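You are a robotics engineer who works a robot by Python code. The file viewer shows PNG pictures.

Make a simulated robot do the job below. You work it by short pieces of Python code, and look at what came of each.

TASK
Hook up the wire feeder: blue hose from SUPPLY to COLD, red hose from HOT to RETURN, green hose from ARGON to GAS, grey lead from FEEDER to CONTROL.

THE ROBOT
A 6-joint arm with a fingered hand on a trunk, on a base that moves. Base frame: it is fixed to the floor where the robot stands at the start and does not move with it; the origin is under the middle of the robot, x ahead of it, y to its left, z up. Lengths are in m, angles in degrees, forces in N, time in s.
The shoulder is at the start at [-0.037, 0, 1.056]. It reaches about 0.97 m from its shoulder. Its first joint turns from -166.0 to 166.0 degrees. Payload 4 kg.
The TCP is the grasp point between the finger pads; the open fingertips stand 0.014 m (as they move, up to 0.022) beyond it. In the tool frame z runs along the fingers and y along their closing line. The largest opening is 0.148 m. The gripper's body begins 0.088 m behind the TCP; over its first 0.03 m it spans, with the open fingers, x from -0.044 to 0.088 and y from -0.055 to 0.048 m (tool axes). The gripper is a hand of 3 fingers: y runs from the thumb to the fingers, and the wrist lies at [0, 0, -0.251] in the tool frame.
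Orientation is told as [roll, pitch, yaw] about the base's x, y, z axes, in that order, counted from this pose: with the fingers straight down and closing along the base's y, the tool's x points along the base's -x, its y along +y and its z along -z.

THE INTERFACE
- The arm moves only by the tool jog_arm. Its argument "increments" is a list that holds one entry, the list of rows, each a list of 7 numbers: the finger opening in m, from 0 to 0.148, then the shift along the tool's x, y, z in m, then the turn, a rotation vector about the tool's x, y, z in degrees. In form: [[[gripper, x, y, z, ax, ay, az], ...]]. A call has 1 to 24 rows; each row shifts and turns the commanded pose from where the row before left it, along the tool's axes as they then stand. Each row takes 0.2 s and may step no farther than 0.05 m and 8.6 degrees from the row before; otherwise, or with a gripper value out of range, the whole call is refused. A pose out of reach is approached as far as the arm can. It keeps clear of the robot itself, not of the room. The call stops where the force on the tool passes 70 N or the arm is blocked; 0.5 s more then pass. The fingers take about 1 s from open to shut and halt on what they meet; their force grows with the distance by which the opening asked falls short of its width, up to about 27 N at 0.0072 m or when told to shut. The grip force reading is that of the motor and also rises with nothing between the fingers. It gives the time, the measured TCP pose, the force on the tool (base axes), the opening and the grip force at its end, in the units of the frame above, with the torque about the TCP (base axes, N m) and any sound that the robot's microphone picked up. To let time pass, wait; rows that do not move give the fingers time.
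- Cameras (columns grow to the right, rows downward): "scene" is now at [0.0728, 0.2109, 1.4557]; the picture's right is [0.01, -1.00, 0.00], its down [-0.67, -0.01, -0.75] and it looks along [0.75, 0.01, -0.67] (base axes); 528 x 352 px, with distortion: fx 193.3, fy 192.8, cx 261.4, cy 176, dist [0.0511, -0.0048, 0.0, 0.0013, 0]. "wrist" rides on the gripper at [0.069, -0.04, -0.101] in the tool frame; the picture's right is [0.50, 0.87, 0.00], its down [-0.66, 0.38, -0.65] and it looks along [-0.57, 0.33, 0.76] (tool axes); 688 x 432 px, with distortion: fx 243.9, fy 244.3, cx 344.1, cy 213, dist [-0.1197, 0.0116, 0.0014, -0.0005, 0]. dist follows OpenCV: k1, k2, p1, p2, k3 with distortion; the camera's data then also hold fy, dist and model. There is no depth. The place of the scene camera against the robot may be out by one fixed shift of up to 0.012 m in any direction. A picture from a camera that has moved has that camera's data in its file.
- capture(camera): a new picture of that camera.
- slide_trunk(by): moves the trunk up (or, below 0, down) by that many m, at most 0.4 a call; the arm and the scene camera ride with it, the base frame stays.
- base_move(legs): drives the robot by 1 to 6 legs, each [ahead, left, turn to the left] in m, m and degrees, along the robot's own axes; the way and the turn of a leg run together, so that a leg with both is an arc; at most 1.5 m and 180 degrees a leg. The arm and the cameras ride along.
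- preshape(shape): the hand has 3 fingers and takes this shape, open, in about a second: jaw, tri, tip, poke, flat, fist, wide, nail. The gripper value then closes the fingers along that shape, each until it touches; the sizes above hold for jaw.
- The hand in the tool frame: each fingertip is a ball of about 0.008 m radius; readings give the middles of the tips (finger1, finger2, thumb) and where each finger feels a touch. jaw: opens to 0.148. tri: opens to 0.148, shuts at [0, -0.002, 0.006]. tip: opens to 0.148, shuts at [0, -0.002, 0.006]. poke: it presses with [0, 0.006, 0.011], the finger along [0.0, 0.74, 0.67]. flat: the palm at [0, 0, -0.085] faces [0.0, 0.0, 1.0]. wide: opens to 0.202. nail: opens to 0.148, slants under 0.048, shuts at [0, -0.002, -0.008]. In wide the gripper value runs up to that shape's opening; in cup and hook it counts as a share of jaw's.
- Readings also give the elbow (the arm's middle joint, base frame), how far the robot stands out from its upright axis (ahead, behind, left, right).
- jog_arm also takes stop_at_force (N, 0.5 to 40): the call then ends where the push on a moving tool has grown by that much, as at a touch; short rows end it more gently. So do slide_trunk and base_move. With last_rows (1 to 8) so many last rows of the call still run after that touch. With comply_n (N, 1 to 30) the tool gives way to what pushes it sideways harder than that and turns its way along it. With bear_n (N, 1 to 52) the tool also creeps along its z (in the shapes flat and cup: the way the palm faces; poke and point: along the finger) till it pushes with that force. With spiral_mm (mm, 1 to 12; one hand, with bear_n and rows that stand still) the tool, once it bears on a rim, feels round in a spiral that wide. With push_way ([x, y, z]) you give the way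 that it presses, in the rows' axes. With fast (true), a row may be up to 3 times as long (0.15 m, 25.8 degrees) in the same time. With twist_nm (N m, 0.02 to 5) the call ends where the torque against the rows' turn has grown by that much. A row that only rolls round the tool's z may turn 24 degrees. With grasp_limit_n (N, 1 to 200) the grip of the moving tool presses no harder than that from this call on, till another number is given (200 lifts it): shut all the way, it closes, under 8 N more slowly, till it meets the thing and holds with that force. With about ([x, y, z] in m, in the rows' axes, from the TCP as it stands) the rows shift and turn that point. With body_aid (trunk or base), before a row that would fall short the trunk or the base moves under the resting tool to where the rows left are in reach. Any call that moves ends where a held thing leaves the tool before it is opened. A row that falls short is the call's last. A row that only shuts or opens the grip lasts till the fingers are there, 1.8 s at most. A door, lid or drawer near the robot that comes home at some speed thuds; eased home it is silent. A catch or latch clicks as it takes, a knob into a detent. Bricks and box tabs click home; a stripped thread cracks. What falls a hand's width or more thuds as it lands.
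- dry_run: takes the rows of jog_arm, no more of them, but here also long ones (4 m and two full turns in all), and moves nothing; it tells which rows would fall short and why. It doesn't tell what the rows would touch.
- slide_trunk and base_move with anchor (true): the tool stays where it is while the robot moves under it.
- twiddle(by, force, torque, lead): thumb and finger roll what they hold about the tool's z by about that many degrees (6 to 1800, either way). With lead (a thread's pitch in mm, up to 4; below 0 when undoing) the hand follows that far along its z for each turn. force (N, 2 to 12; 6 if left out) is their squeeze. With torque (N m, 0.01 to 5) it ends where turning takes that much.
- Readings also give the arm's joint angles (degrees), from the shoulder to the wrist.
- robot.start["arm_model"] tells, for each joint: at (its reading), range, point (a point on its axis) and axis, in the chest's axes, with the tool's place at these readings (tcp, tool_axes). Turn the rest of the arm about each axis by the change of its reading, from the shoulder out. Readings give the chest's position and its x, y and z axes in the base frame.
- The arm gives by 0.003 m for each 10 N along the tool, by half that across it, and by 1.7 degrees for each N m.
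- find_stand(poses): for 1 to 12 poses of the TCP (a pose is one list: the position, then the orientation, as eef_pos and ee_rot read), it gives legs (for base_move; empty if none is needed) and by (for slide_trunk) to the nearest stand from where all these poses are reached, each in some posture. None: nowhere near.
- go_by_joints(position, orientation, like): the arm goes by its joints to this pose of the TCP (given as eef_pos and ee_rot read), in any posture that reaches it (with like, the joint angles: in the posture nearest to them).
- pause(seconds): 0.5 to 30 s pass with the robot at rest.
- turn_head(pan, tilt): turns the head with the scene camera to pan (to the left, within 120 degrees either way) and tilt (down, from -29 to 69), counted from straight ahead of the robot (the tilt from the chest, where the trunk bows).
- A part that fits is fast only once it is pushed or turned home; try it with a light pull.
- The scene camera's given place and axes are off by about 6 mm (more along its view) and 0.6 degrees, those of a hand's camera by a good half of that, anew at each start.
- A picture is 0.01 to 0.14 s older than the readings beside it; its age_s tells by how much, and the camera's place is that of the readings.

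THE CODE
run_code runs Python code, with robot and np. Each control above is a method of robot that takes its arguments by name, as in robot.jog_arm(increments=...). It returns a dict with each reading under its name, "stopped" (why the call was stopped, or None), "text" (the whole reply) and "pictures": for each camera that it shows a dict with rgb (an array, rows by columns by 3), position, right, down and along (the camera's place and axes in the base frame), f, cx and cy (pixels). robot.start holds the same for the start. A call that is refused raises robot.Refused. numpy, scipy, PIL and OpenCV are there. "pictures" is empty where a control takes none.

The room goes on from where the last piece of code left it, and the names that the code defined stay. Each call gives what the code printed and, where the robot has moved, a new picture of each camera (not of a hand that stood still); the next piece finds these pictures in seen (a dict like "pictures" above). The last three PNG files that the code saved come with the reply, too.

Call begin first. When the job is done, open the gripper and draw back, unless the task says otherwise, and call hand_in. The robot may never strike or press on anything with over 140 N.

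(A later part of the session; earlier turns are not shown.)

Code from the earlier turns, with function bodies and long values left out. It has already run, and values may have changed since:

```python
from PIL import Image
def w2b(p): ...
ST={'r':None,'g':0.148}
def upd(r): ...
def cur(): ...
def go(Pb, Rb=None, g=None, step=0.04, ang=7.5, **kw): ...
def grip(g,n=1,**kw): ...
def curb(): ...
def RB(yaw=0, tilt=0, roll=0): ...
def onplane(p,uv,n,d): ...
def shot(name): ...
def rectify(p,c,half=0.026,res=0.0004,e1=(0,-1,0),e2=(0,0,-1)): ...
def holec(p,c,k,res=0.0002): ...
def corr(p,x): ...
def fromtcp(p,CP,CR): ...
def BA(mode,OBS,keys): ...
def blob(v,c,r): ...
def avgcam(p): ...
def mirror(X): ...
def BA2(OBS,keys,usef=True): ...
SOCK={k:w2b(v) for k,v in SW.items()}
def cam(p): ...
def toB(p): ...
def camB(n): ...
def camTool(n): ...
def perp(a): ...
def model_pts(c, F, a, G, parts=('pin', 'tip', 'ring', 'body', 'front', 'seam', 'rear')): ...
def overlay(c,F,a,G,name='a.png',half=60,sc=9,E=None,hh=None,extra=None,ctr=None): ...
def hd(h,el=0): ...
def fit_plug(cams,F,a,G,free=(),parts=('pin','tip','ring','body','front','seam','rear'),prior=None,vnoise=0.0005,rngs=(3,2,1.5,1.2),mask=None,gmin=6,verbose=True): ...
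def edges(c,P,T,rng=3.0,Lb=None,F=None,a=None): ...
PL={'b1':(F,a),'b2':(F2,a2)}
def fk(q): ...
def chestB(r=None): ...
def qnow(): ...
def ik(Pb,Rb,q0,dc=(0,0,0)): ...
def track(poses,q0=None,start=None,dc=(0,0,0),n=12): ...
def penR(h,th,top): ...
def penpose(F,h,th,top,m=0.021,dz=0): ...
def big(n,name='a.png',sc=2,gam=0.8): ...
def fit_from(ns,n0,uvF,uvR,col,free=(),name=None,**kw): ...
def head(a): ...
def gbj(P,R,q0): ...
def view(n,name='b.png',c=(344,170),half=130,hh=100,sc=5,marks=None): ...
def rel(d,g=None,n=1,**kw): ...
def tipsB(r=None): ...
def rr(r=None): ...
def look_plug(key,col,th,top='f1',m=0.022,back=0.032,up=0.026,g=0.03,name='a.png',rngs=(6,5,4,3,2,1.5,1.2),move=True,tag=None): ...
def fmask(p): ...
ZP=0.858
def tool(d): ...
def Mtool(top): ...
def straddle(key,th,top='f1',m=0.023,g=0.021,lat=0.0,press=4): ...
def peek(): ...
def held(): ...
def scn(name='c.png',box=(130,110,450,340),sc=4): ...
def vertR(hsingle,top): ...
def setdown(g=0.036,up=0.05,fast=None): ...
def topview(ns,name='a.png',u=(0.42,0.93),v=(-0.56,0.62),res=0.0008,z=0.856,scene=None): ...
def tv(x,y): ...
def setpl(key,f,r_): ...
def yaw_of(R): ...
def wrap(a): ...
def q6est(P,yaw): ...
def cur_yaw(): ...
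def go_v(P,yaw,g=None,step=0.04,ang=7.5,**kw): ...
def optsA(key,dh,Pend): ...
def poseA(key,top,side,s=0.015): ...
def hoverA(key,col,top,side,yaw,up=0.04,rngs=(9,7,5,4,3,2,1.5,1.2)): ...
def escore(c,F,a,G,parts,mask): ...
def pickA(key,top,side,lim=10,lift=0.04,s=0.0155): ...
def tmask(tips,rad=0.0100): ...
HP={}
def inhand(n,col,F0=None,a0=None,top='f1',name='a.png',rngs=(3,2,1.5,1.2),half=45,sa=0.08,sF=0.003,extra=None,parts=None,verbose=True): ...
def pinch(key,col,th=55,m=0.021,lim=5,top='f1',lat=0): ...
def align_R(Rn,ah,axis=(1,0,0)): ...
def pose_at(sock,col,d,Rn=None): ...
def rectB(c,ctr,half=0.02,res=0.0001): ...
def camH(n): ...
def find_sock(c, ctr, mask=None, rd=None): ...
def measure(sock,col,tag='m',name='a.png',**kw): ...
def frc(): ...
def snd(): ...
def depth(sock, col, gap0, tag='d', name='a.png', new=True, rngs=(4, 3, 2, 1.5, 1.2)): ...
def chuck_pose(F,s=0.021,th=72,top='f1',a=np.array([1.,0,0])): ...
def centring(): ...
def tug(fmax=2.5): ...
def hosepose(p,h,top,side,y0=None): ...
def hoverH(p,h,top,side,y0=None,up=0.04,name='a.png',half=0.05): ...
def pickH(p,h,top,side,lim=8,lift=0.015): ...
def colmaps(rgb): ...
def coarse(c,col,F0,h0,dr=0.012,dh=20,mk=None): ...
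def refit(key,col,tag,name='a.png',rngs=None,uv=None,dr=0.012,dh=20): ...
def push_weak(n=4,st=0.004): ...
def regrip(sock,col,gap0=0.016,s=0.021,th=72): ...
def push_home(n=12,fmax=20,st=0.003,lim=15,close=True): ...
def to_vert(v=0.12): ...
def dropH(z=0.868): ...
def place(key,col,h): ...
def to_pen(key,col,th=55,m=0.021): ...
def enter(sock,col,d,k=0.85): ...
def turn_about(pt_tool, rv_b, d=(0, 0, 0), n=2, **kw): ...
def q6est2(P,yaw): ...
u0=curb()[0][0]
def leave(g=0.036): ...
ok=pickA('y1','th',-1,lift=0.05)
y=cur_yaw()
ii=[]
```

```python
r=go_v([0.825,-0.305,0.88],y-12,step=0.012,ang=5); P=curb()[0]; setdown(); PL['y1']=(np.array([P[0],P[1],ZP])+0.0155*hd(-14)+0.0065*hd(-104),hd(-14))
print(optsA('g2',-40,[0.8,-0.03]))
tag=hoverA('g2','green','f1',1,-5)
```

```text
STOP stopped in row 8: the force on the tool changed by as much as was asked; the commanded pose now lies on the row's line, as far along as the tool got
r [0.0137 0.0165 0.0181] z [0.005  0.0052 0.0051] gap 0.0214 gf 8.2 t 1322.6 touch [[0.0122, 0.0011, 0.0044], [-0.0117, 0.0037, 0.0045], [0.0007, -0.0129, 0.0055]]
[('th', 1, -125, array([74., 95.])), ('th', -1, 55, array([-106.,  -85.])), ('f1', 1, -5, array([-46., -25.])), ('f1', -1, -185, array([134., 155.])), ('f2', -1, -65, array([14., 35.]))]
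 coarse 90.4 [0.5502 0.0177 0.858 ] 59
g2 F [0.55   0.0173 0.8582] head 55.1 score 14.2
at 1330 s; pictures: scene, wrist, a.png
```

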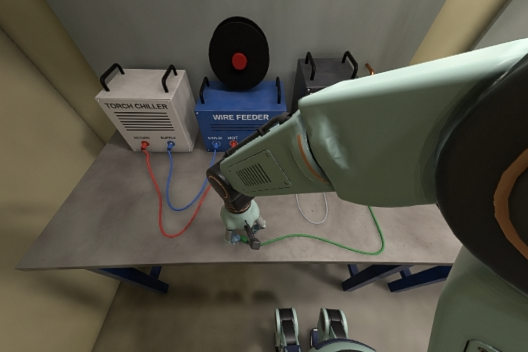

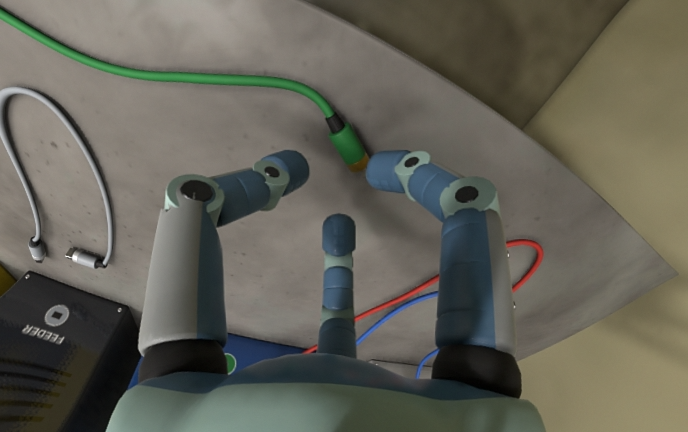

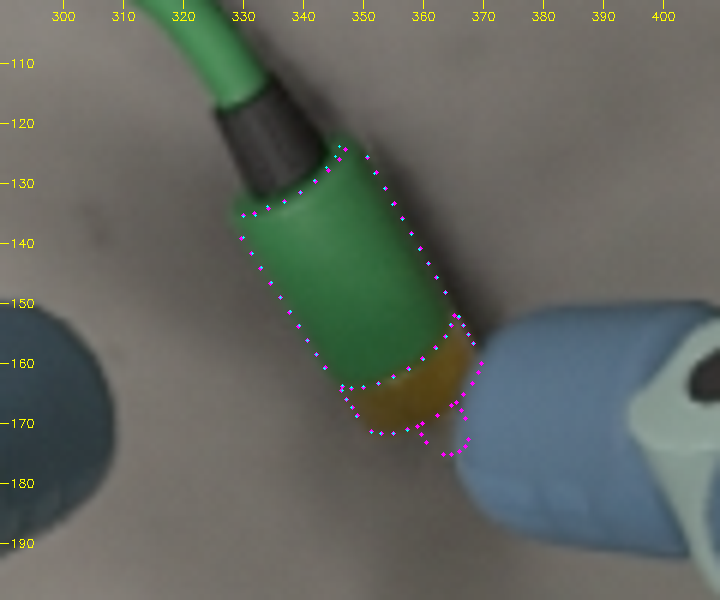

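```python
ok=pickA('g2','f1',1,lift=0.012); y=cur_yaw(); print(ok,y); ii=[]
if ok:
    for P_,dy in(([0.57,0.06,0.877],0),([0.68,0.04,0.877],-20),([0.76,0.0,0.877],-38),([0.815,-0.025,0.877],-48)):
        r=go_v(P_,y+dy,step=0.01,ang=5); print(rr(),frc()); ii.append(scn(None,(200,120,410,280),2)[1])
        if not held(): break
    Image.fromarray(np.hstack(ii)).save('a.png')
```

```text
STOP stopped in row 7: the force on the tool changed by as much as was asked; the commanded pose now lies on the row's line, as far along as the tool got
[0.8599 0.86   0.859 ] r [0.0248 0.0257 0.0256] z [0.0054 0.0053 0.0061] gap 0.0367 gf 0.0 t 1333.1 touch [None, [-0.0225, 0.0091, 0.0151], None]
r [0.0187 0.0102 0.0128] z [0.0047 0.0022 0.0033] gap 0.0213 gf 10.4 t 1334.8 touch [[0.0125, 0.0063, 0.005], [-0.0056, 0.0059, 0.0044], [0.0054, -0.0098, 0.0057]]
r [0.0199 0.009  0.0128] z [0.0054 0.0019 0.0033] gap 0.0205 gf 10.4 t 1336.7 touch [[0.0119, 0.0069, 0.0058], [-0.0054, 0.0048, 0.0036], [0.0053, -0.0102, 0.005]]
r [0.0199 0.009  0.0128] z [0.0054 0.0019 0.0033] gap 0.0205 gf 10.0 t 1337.9 touch [[0.0121, 0.0074, 0.0056], [-0.0035, 0.0054, 0.0039], [0.0048, -0.0103, 0.0055]]
True -4.970523603294723
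r [0.0199 0.009  0.0127] z [0.0054 0.0019 0.0041] gap 0.0199 gf 9.9 t 1339.7 touch [[0.0131, 0.0067, 0.0061], [-0.0039, 0.0049, 0.0041], [0.0049, -0.0097, 0.005]] [ 0.5 -0.3 -0.3]
r [0.0199 0.009  0.0126] z [0.0054 0.0019 0.0029] gap 0.0202 gf 9.9 t 1342.4 touch [[0.0128, 0.0077, 0.0058], [-0.0045, 0.005, 0.0039], [0.0053, -0.0091, 0.0047]] [ 0.8 -0.9 -0.1]
r [0.0199 0.009  0.0126] z [0.0054 0.0019 0.0029] gap 0.0198 gf 10.1 t 1344.7 touch [[0.0126, 0.0062, 0.006], [-0.0041, 0.0048, 0.0044], [0.0051, -0.0086, 0.0048]] [-0.2 -0.7  0.5]
r [0.0206 0.0086 0.0126] z [0.006  0.0014 0.0029] gap 0.0199 gf 10.1 t 1346.4 touch [[0.0132, 0.006, 0.0059], [-0.0025, 0.0048, 0.0037], [0.0057, -0.0094, 0.0052]] [-0.4  0.9 -0.2]
at 1346 s; pictures: scene, wrist, a.png
```

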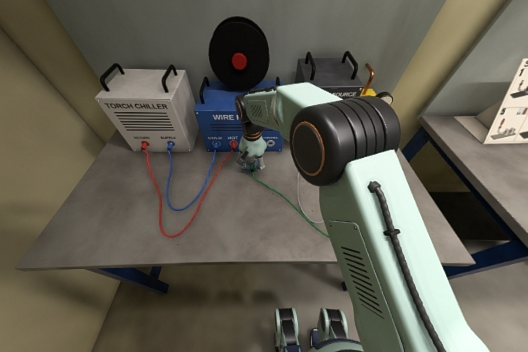

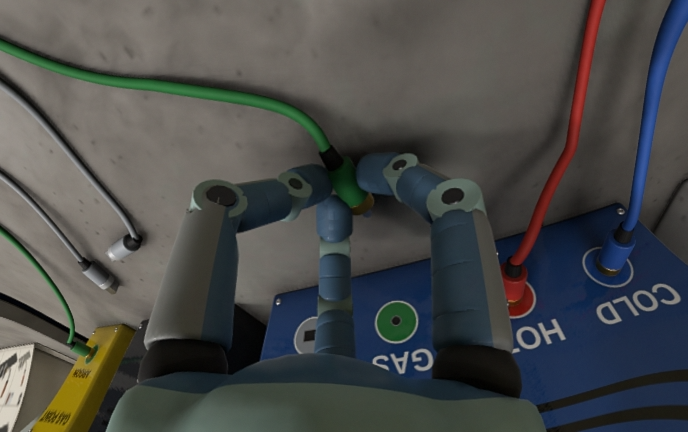

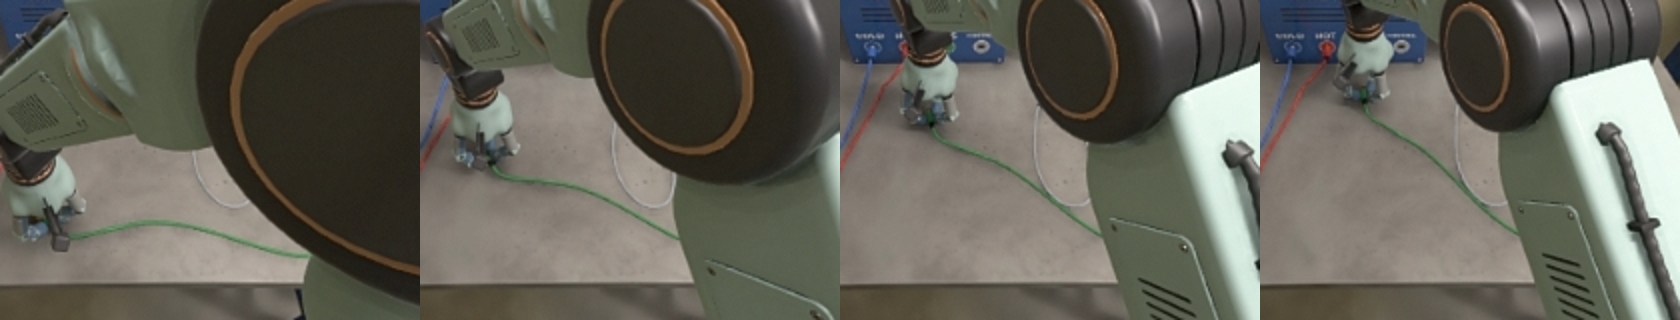

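```python
r=go_v([0.817,-0.03,0.877],y-42,step=0.01,ang=5)
place('g2','green',13)
F,a=PL['g2']; P,R=penpose(F,head(a),55,'f1'); Ps=np.array([0.76,-0.06,1.01]); Rs=penR(10,60,'f1')
q,e=ik(Ps,Rs,[-20,15,125,20,-35,40]); print(q.round(),e)
Pi,Ri=penpose(SOCK['GAS']-[0.01,0,0],0,55,'f1'); Pc,Rc_=chuck_pose(SOCK['GAS']-[0.005,0,0])
track([(P+[0,0,0.03],R),(P,R),(Pi,Ri),(Pc,Rc_)],q0=q,start=(np.array(Ps),Rs))
r=go_v([0.72,-0.08,1.04],-30,g=0.03)
gbj(Ps,Rs,q)
look_plug('g2','green',55,m=0.022,name='c.png')
```

```text
STOP stopped in row 7: the force on the tool changed by as much as was asked; the commanded pose now lies on the row's line, as far along as the tool got
r [0.0195 0.0089 0.0126] z [0.0058 0.0022 0.0029] gap 0.0192 gf 9.2 t 1350.1 touch [[0.0125, 0.0073, 0.0069], [-0.0046, 0.0029, 0.0047], [0.005, -0.009, 0.0048]]
 coarse 89.7 [ 0.8309 -0.0215  0.858 ] 9
g2 F [ 0.8303 -0.0219  0.8581] head 8.9 score 18.0
[-28.   7. 131.  34. -32.  35.] 1.9419321248018134e-07
q [-28.  27. 119.  33. -34.  38.] margin [136.  91.  16. 130.  81. 134.] min|q5| 32 err 0.0 elbow [ 0.46 -0.16  1.34] wrist [ 0.61 -0.06  1.04]
q [-28.  31. 119.  30. -37.  42.] margin [136.  87.  28. 131.  78. 130.] min|q5| 34 err 0.0 elbow [ 0.47 -0.15  1.32] wrist [ 0.61 -0.06  1.01]
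q [-28.  33. 102.  57. -30.  19.] margin [136.  85.  29. 107.  79. 131.] min|q5| 30 err 0.0 elbow [ 0.48 -0.15  1.31] wrist [ 0.68 -0.02  1.05]
q [-29.  39. 108.  36. -54.  41.] margin [135.  79.  39. 110.  61. 131.] min|q5| 32 err 0.0 elbow [ 0.5  -0.13  1.28] wrist [ 0.65 -0.02  0.98]
ik [-28.   7. 131.  34. -32.  35.] 8.439379537636812e-13
t 1357.7 posB [ 0.7612 -0.0604  1.0105] rpy [40.8, 48.8, -109.2] F_B [ 0.2 -0.4  0.1] T_B [ 0.02 -0.04  0.01] gap 0.0302 gf 0.1 stop None
[-28.0, 6.8, 0.0, 131.4, 33.1, -31.7, 35.4]
 coarse 89.9 [ 0.8321 -0.0208  0.858 ] 13
g2 F [ 0.8317 -0.0216  0.8579] head 7.9 score 22.8
at 1360 s; pictures: scene, wrist, b.png, c.png
```

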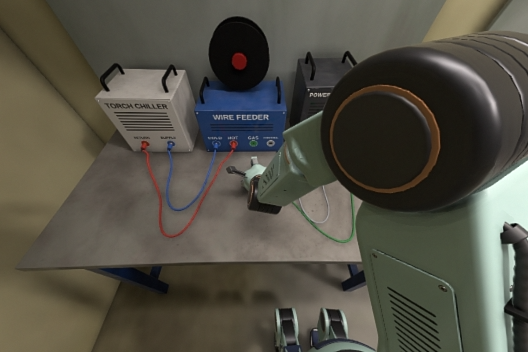

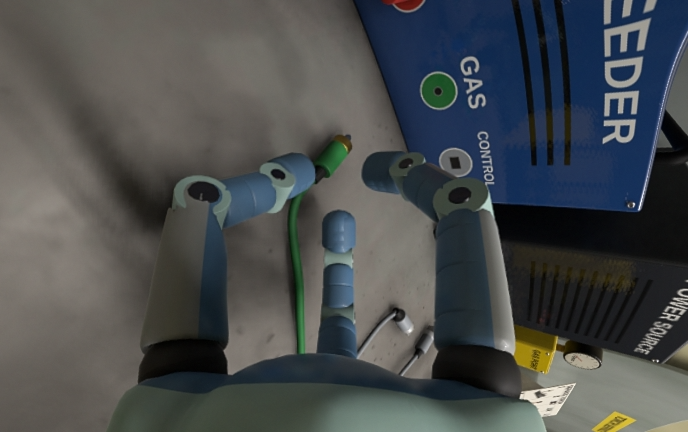

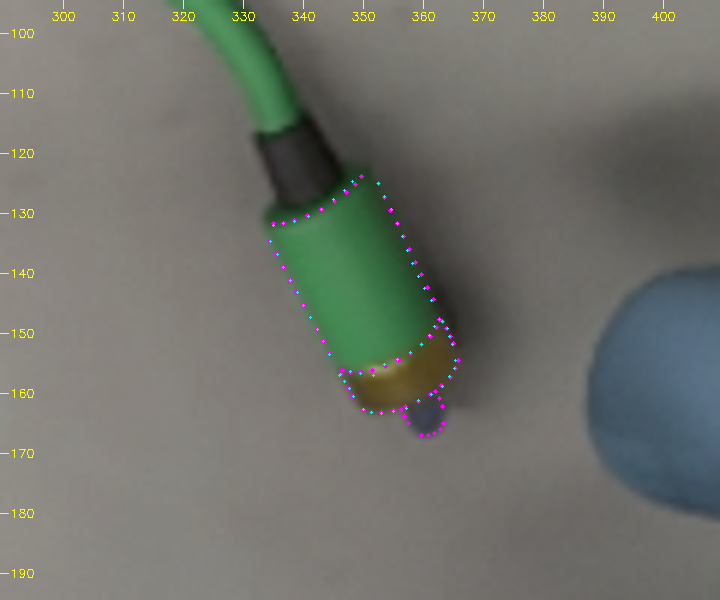

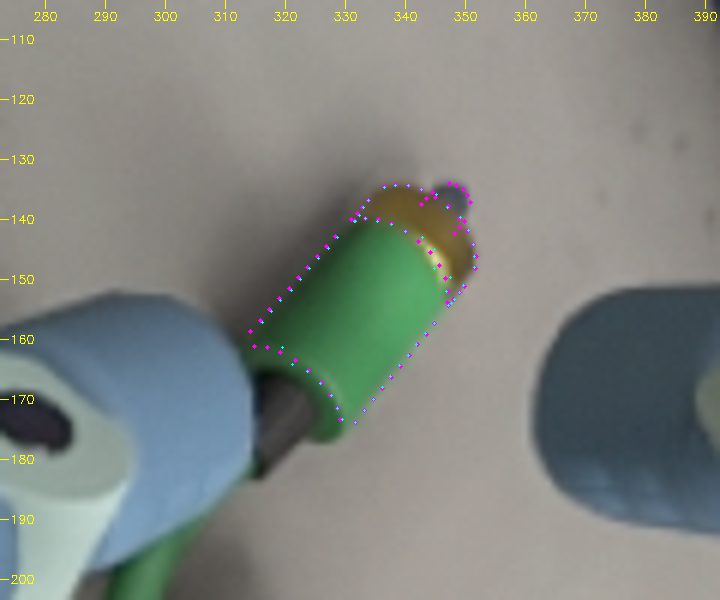

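```python
ok=pinch('g2','green',m=0.0225); print(ok)
if ok and ST['r']['gripper_force']>2:
    P,R=pose_at('GAS','green',0.018)
    r=go(P,R,step=0.006,ang=2); print(rr())
    d,aw=measure('GAS','green',name='c.png')
```

```text
r [0.0176 0.0176 0.0183] z [0.0055 0.0056 0.0061] gap 0.0209 gf 0.2 t 1361.2 touch None
STOP stopped in row 8: the force on the tool changed by as much as was asked; the commanded pose now lies on the row's line, as far along as the tool got
[[ 0.8234 -0.022   0.8816]
 [ 0.8104 -0.0383  0.8601]
 [ 0.8067 -0.0077  0.8602]]
r [0.0176 0.0176 0.0176] z [0.0055 0.0056 0.0057] gap 0.0220 gf 0.0 t 1364.4 touch [None, None, [-0.0044, -0.0201, 0.0145]]
r [0.0113 0.0168 0.0152] z [0.0047 0.0058 0.0051] gap 0.0176 gf 4.9 t 1366.4 touch [None, [-0.011, 0.0047, 0.005], [-0.0043, -0.0123, 0.009]]
 inhand theta 55.2 yaw -3.2 m 0.0221 lat -0.0011 M above axis 0.001 tip [0.0093 0.004  0.0319] n 39 score 20.2
r [0.012  0.0174 0.0158] z [0.0041 0.0064 0.0054] gap 0.0171 gf 2.8 t 1368.3 touch [None, [-0.0117, 0.003, 0.0064], [-0.0035, -0.0115, 0.0061]]
 inhand theta 55.6 yaw -0.0 m 0.0226 lat 0.0002 M above axis 0.0022 tip [0.0068 0.0048 0.0336] n 38 score 23.9
True
r [0.012  0.0174 0.0158] z [0.0041 0.0064 0.0054] gap 0.0171 gf 3.2 t 1370.9 touch [None, [-0.0116, 0.0028, 0.0059], [-0.0035, -0.0107, 0.0067]]
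 inhand theta 55.5 yaw 0.7 m 0.0226 lat 0.0003 M above axis 0.0021 tip [0.0067 0.0051 0.0335] n 36 score 18.5
 hole [ 0.916  -0.0223  0.9005] rd 0.01437 n 42 | hole-tip [ 0.0176  0.0002 -0.0008] axis yaw -0.3 el 0.3 F [-0.3 -0.2 -0.5] gf 3.0
at 1372 s; pictures: scene, wrist, b.png, a.png, c.png
```

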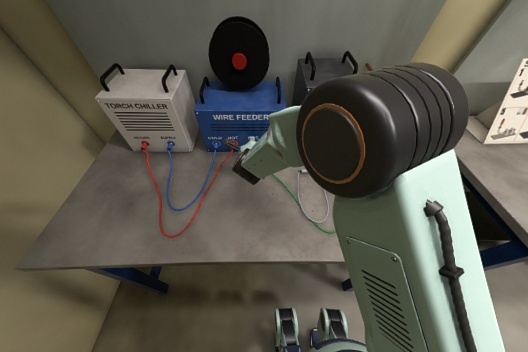

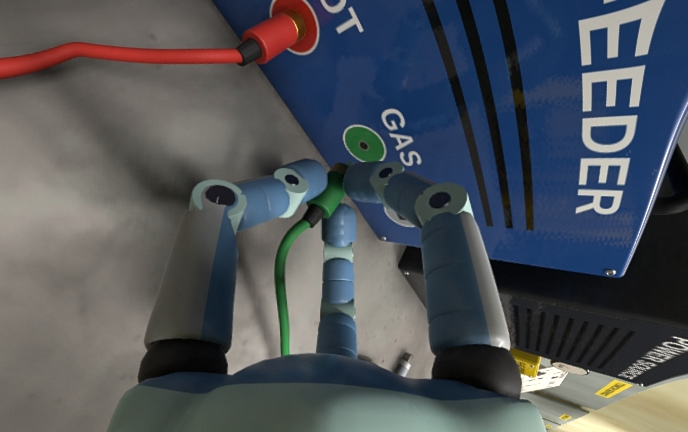

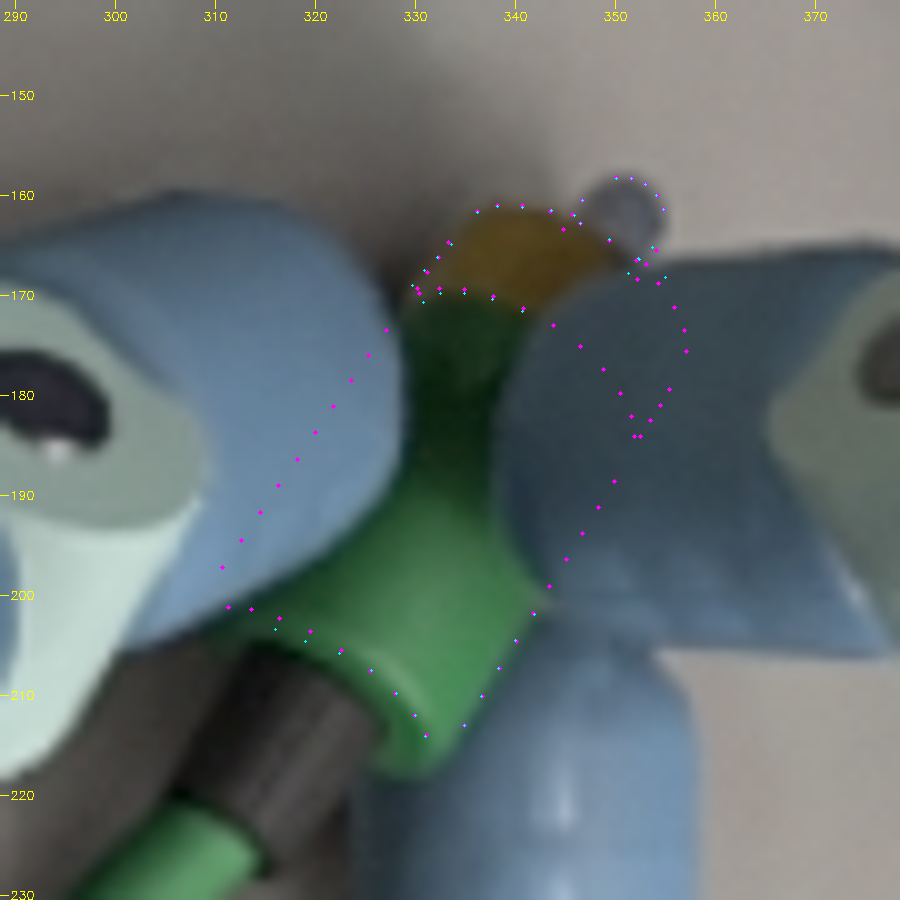

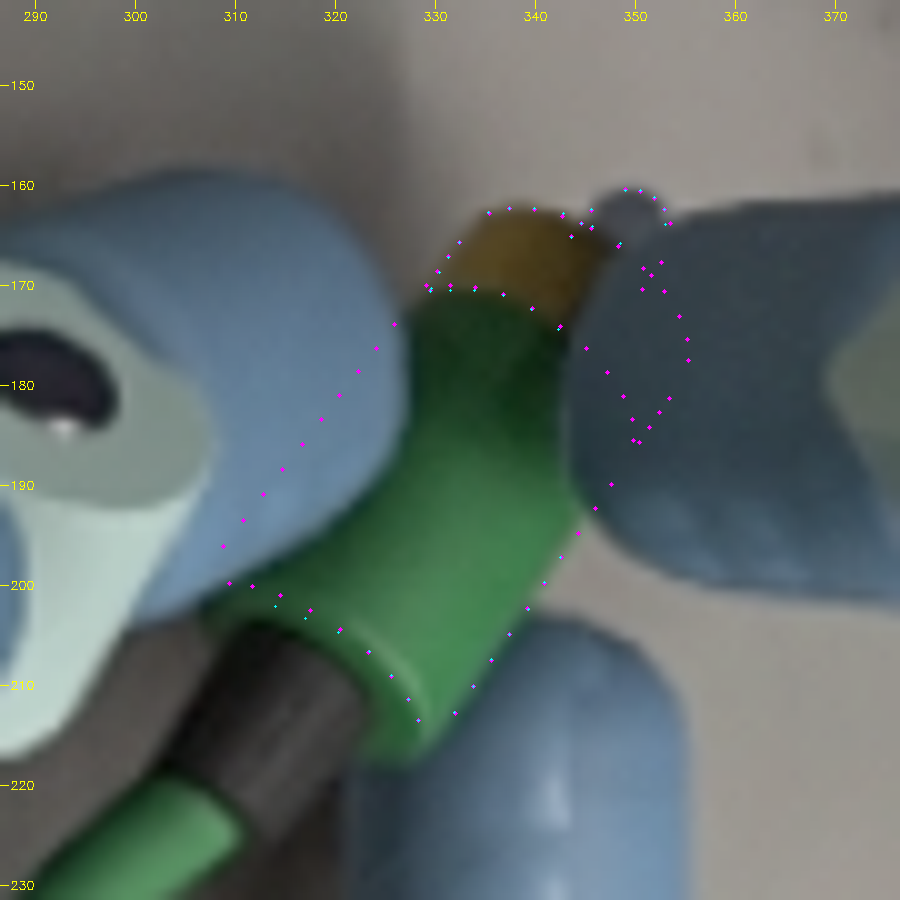

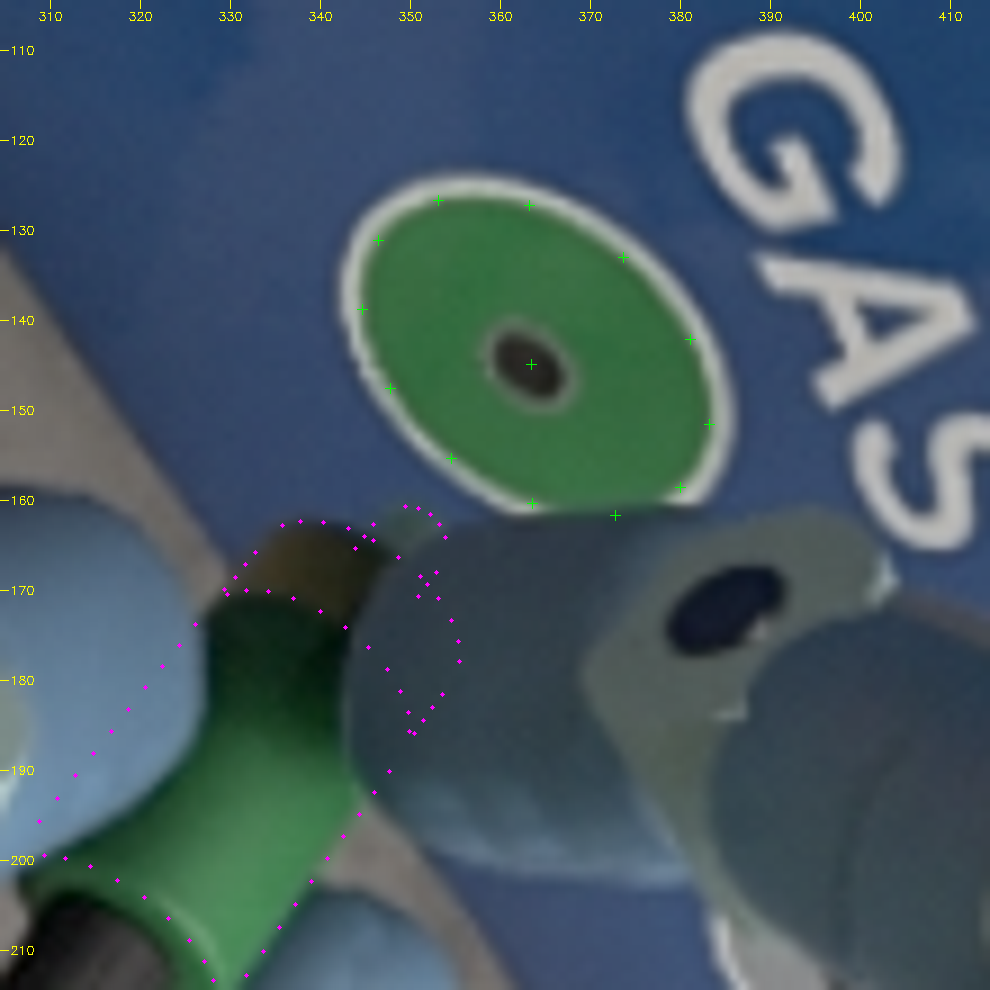

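```python
r=rel([d[0]-0.0035,d[1]*0.8,d[2]*0.8],n=4,stop_at_force=3); d,aw=measure('GAS','green',name='b.png')
def feed(n=6,st=0.002,fmax=2.5,sf=4):
    for i in range(n):
        r=rel([st,0.0,0.0],n=2,stop_at_force=sf); s1=snd(); r=upd(robot.pause(seconds=0.5)); f=w2b(r['mean force']); print(round(curb()[0][0]-u0,4),curb()[0].round(4),f.round(1),r['gripper_force'],s1,snd())
        if f[0]<-fmax or s1 or snd(): break
if np.linalg.norm(d[1:])<0.0012:
    u0=curb()[0][0]; r=rel([0.001,d[1]*0.6,d[2]*0.6]); feed(); d,aw=measure('GAS','green')
```

```text
inhand theta 55.9 yaw 0.5 m 0.0224 lat 0.0001 M above axis 0.0019 tip [0.0068 0.0048 0.0333] n 33 score 20.2
 hole [ 0.916  -0.0218  0.8999] rd 0.01425 n 26 | hole-tip [ 0.004  -0.0001  0.0006] axis yaw 0.0 el -0.0 F [ 0.2  0.2 -0.4] gf 3.0
0.0005 [ 0.8807 -0.0222  0.913 ] [-0.4 -0.3 -0.3] 2.8 [] []
0.004 [ 0.8842 -0.023   0.9139] [ 0.1 -0.4 -0.4] 3.3 [] []
0.0051 [ 0.8853 -0.0222  0.9152] [-0.7 -0.2 -0.5] 2.7 [] []
0.0075 [ 0.8877 -0.0214  0.9138] [-2.6 -0.2 -0. ] 4.4 [] []
 inhand theta 54.7 yaw -1.1 m 0.0232 lat -0.0005 M above axis 0.0011 tip [0.0085 0.0043 0.0331] n 25 score 13.1
 hole [ 0.916  -0.0217  0.9   ] rd 0.01438 n 24 | hole-tip [-0.0036 -0.0013 -0.0026] axis yaw 1.5 el 1.1 F [-2.7  0.2 -0.4] gf 5.4
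at 1379 s; pictures: scene, wrist, b.png, a.png
```

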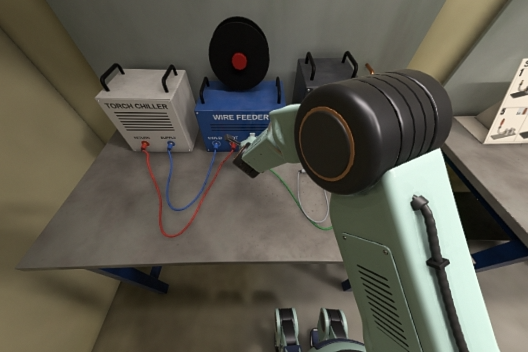

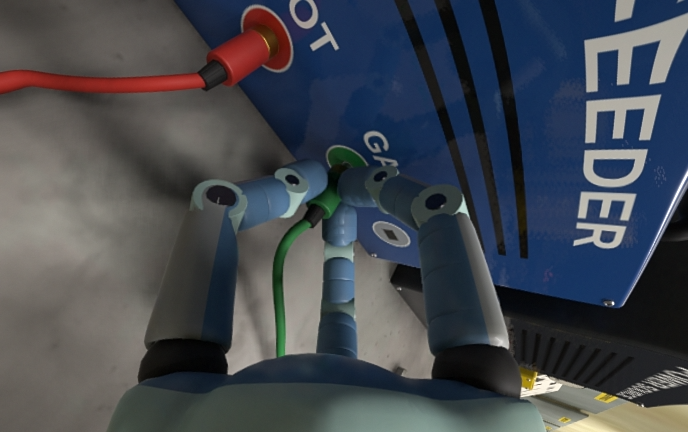

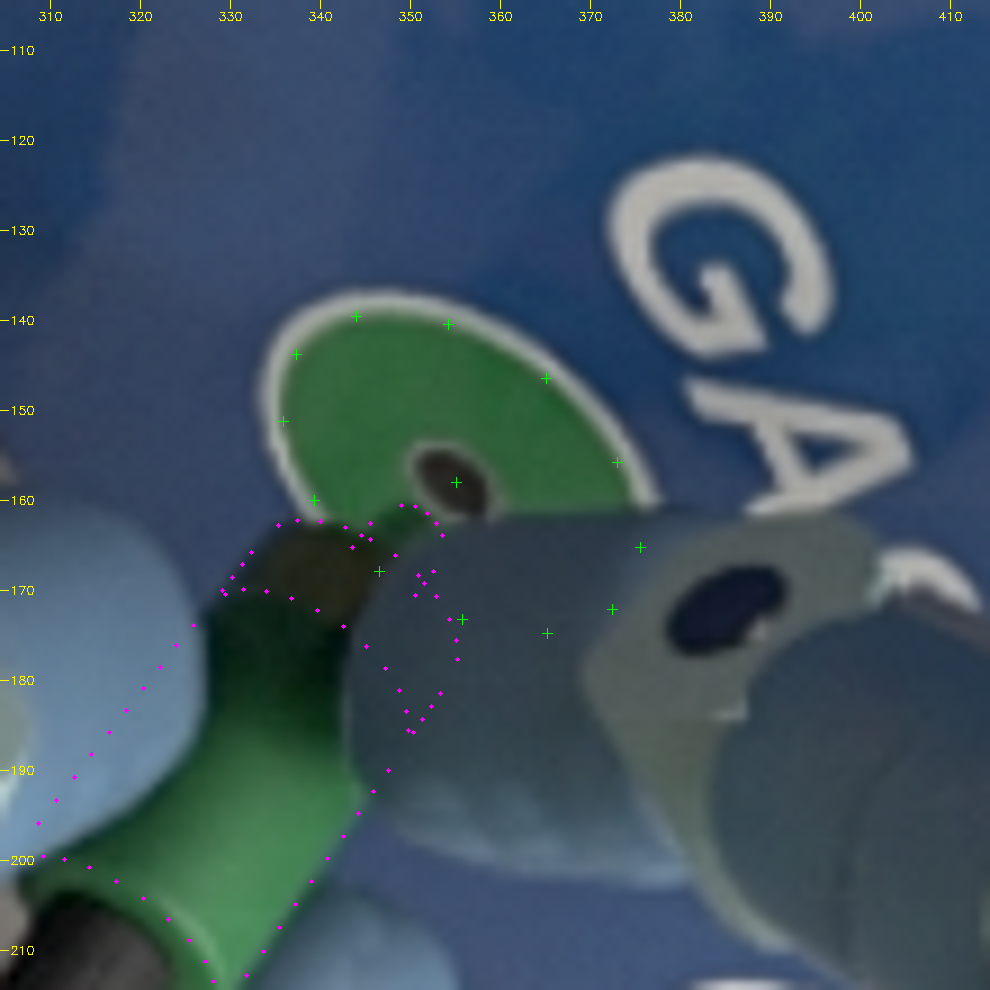

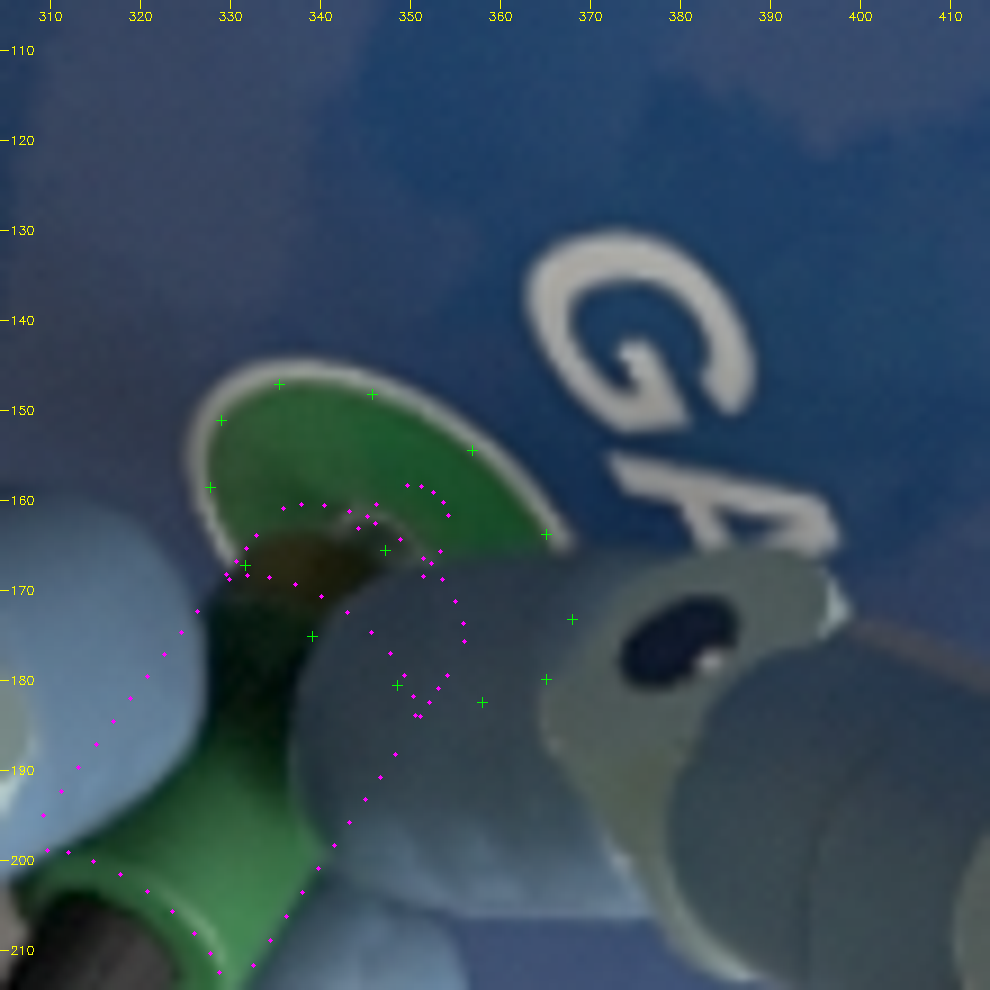

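```python
r=grip(0.0085,3,grasp_limit_n=9); r=upd(robot.pause(seconds=0.6)); print(rr(),w2b(r['mean force']).round(1),round(curb()[0][0]-u0,4))
feed(n=5,st=0.0015,fmax=8,sf=6); print(rr())
shot('c0'); view('c0','a.png',c=(345,180),half=50,hh=45,sc=9);
```

```text
r [0.0055 0.016  0.0147] z [0.0005 0.007  0.0064] gap 0.0150 gf 9.0 t 1380.5 touch [[-0.0008, -0.0006, 0.0047], [-0.0099, 0.0036, 0.0059], [-0.003, -0.0114, 0.0066]] [-2.9  0.1 -0.1] 0.0074
0.0087 [ 0.8889 -0.0211  0.9142] [-3.6  0.3  0.5] 9.1 [] []
0.0087 [ 0.8889 -0.0204  0.9146] [-5.8 -0.5  0.2] 9.0 [] []
0.01 [ 0.8903 -0.0223  0.9149] [-6.3 -0.5  0.2] 9.1 [] []
0.0102 [ 0.8904 -0.0222  0.914 ] [-9.3 -0.3  0.8] 8.6 [] []
r [0.004  0.0158 0.0147] z [0.0015 0.0054 0.0064] gap 0.0153 gf 8.6 t 1385.7 touch [[-0.0011, -0.0006, 0.0054], [-0.0116, 0.0025, 0.0063], [-0.0025, -0.0107, 0.0059]]
at 1386 s; pictures: scene, wrist, a.png
```

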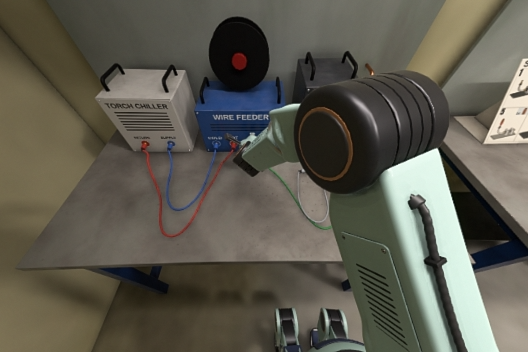

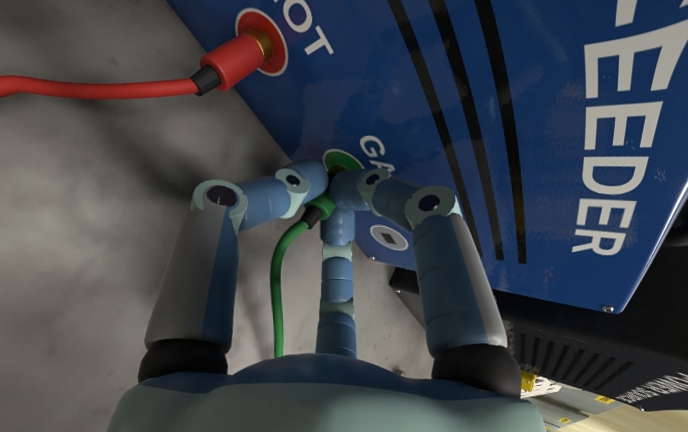

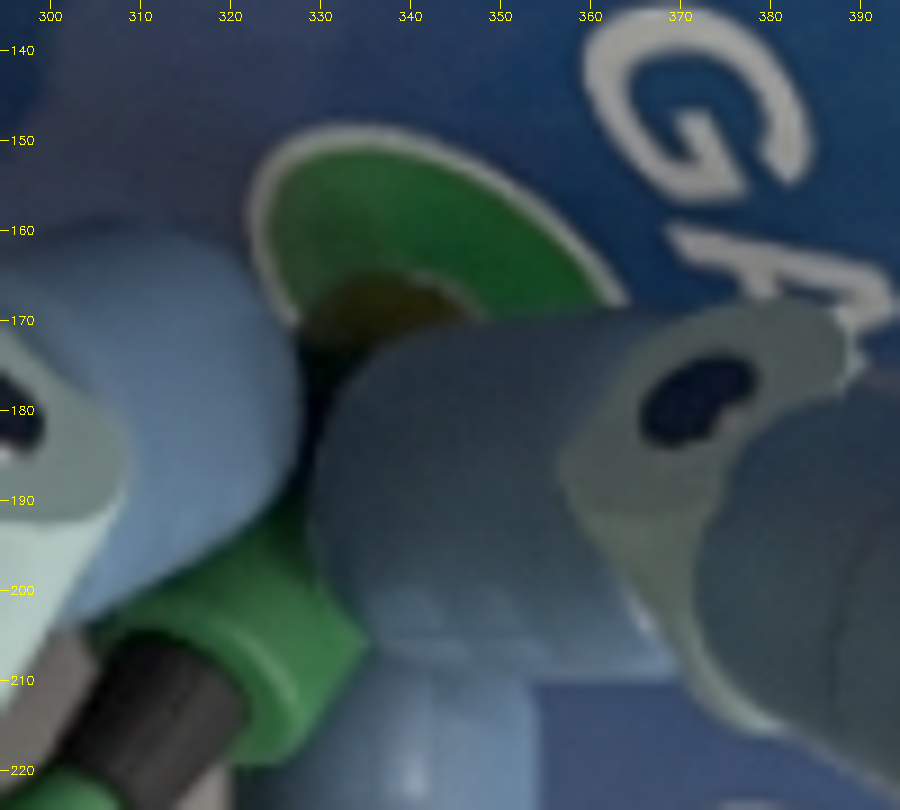

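```python
def regrip2(sock,col,gap0):
    r=rel([-0.002,0,0],n=1); r=upd(robot.pause(seconds=0.5)); print(w2b(r['mean force']).round(1))
    r=grip(0.024,4); r=upd(robot.pause(seconds=0.8)); print(rr(),frc(),snd())
    gp=depth(sock,col,gap0,name='b.png'); Hs=HP['Hs'].copy()
    if abs(gp-gap0)>0.004: print('unexpected gap'); return gp
    r=rel([-0.004,0,0],n=2); r=grip(0.032,2)
    P,R=chuck_pose(Hs-[gp,0.0003,0.001],s=0.0215)
    r=go(P,R,step=0.004,ang=2.5,stop_at_force=4); print(r['stopped'],frc(),rr())
    gp=depth(sock,col,gp); centring(); return gp
gp=regrip2('GAS','green',0.0045)
```

```text
[-6.2  0.1  0.6]
r [0.0202 0.02   0.0202] z [0.0063 0.0056 0.0059] gap 0.0228 gf 0.0 t 1390.2 touch None [ 0.3 -0.2 -1.6] []
 hole [ 0.916  -0.0223  0.9007] n 20 gap 0.0042 F [ 0.9118 -0.0222  0.9007] yaw -0.8 el -1.0 score 18.1
None [-0.2  0.1  0.5] r [0.0243 0.0236 0.0246] z [0.0056 0.0055 0.0055] gap 0.0312 gf 0.0 t 1394.2 touch None
 hole [ 0.916  -0.0227  0.8997] n 22 gap 0.0046 F [ 0.9113 -0.0227  0.8997] yaw 1.8 el 0.2 score 14.9
 tips s [0.0163 0.0283 0.0273] rad [0.0221 0.0233 0.0253] centre off [-0.      0.0009 -0.0009]
at 1395 s; pictures: scene, wrist, b.png, a.png
```

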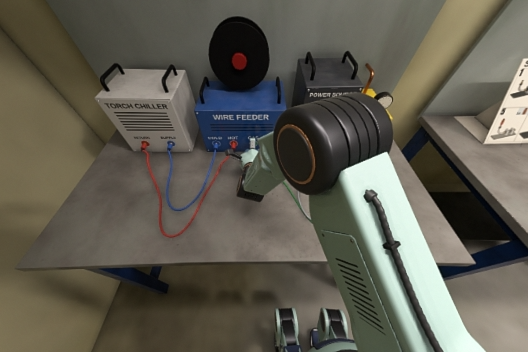

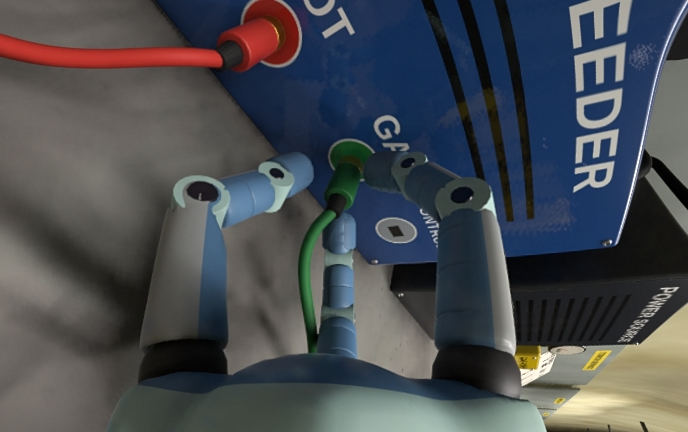

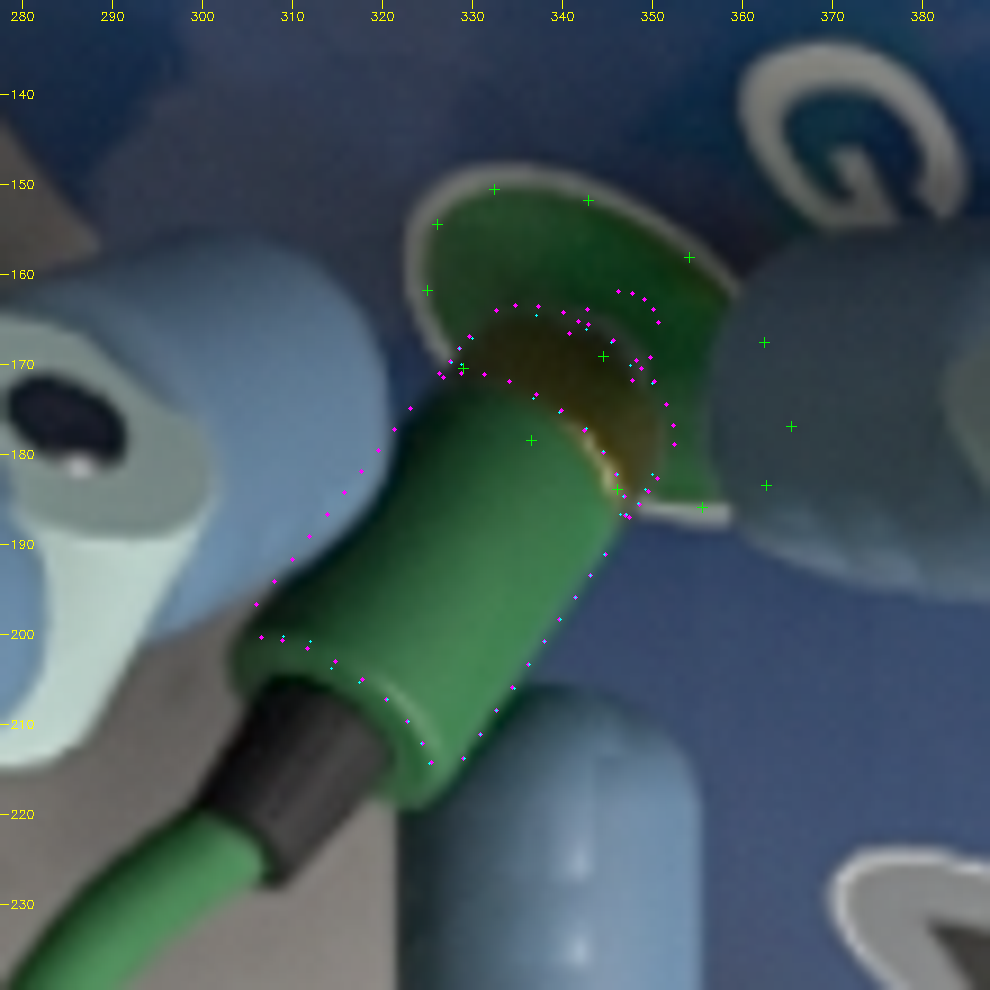

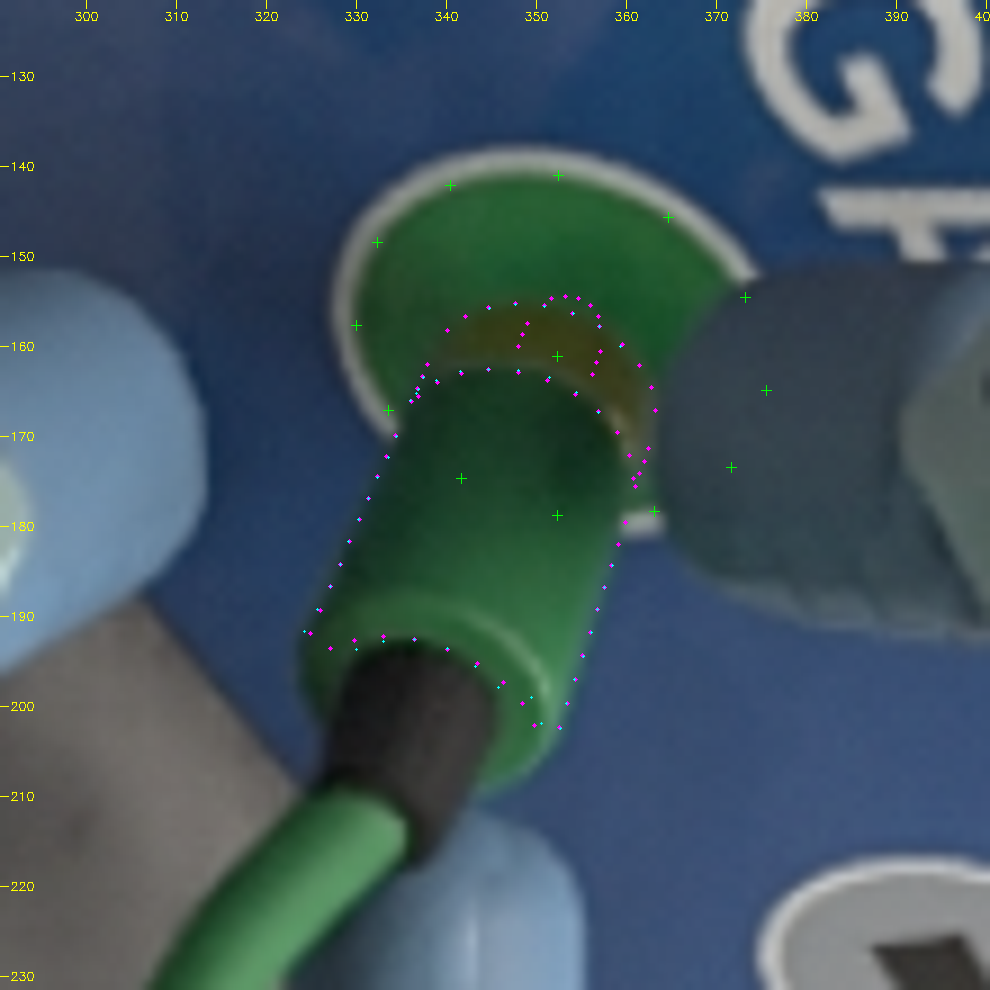

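```python
r=rel([0.0025,-0.0003,0.001],n=1)
got=push_home(st=0.002,lim=16,fmax=19)
if got:
    if frc()[0]>-15: r=rel([0.002,0,0],n=2,stop_at_force=15); print(curb()[0],frc())
    tug(); r=grip(0.034,4); gp=depth('GAS','green',0.001)
```

```text
r [0.0148 0.0114 0.0134] z [0.0057 0.0067 0.005 ] gap 0.0123 gf 11.3 t 1397.3 touch [[0.0096, 0.0053, 0.0075], [-0.005, 0.0032, 0.0045], [0.0013, -0.0086, 0.0045]] [0.5 0.3 1.4]
[ 0.8876 -0.0233  0.9032] [-0.4  0.7  0.4] 14.9 None []
[ 0.8878 -0.0236  0.9024] [-7.   0.4  1.3] 16.0 None []
[ 0.8883 -0.0234  0.9025] [-9.2 -1.4  1.7] 16.2 None []
[ 0.8888 -0.0222  0.9029] [-12.1  -0.3  -0.4] 16.0 None []
[ 0.8891 -0.0223  0.9031] [-13.3   0.4  -0.4] 15.7 None []
[ 0.8907 -0.0236  0.9021] [-15.9  -0.6   0.8] 16.0 None []
[ 0.8948 -0.0234  0.9028] [-12.7   0.3  -0.4] 16.2 None [('heard', 'snap')]
[ 0.8951 -0.0234  0.9027] [-16.1  -0.3   0.2] 16.0 None []
  tug [ 0.8927 -0.0236  0.9013] [-7.7  1.3 -0.4] []
  tug [ 0.8923 -0.0235  0.9012] [-1.9  0.1 -0.1] []
  tug [ 0.8949 -0.0244  0.9023] [-1.2  0.9 -0.8] []
  tug [ 0.8944 -0.0245  0.9023] [ 2.  -0.5  0.1] []
  tug [ 0.8931 -0.0244  0.9029] [ 4.5  0.5 -1.2] []
 hole [ 0.916  -0.0222  0.9004] n 24 gap 0.0004 F [ 0.9156 -0.0223  0.9004] yaw 1.8 el -0.7 score 11.7
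at 1413 s; pictures: scene, wrist, a.png
```

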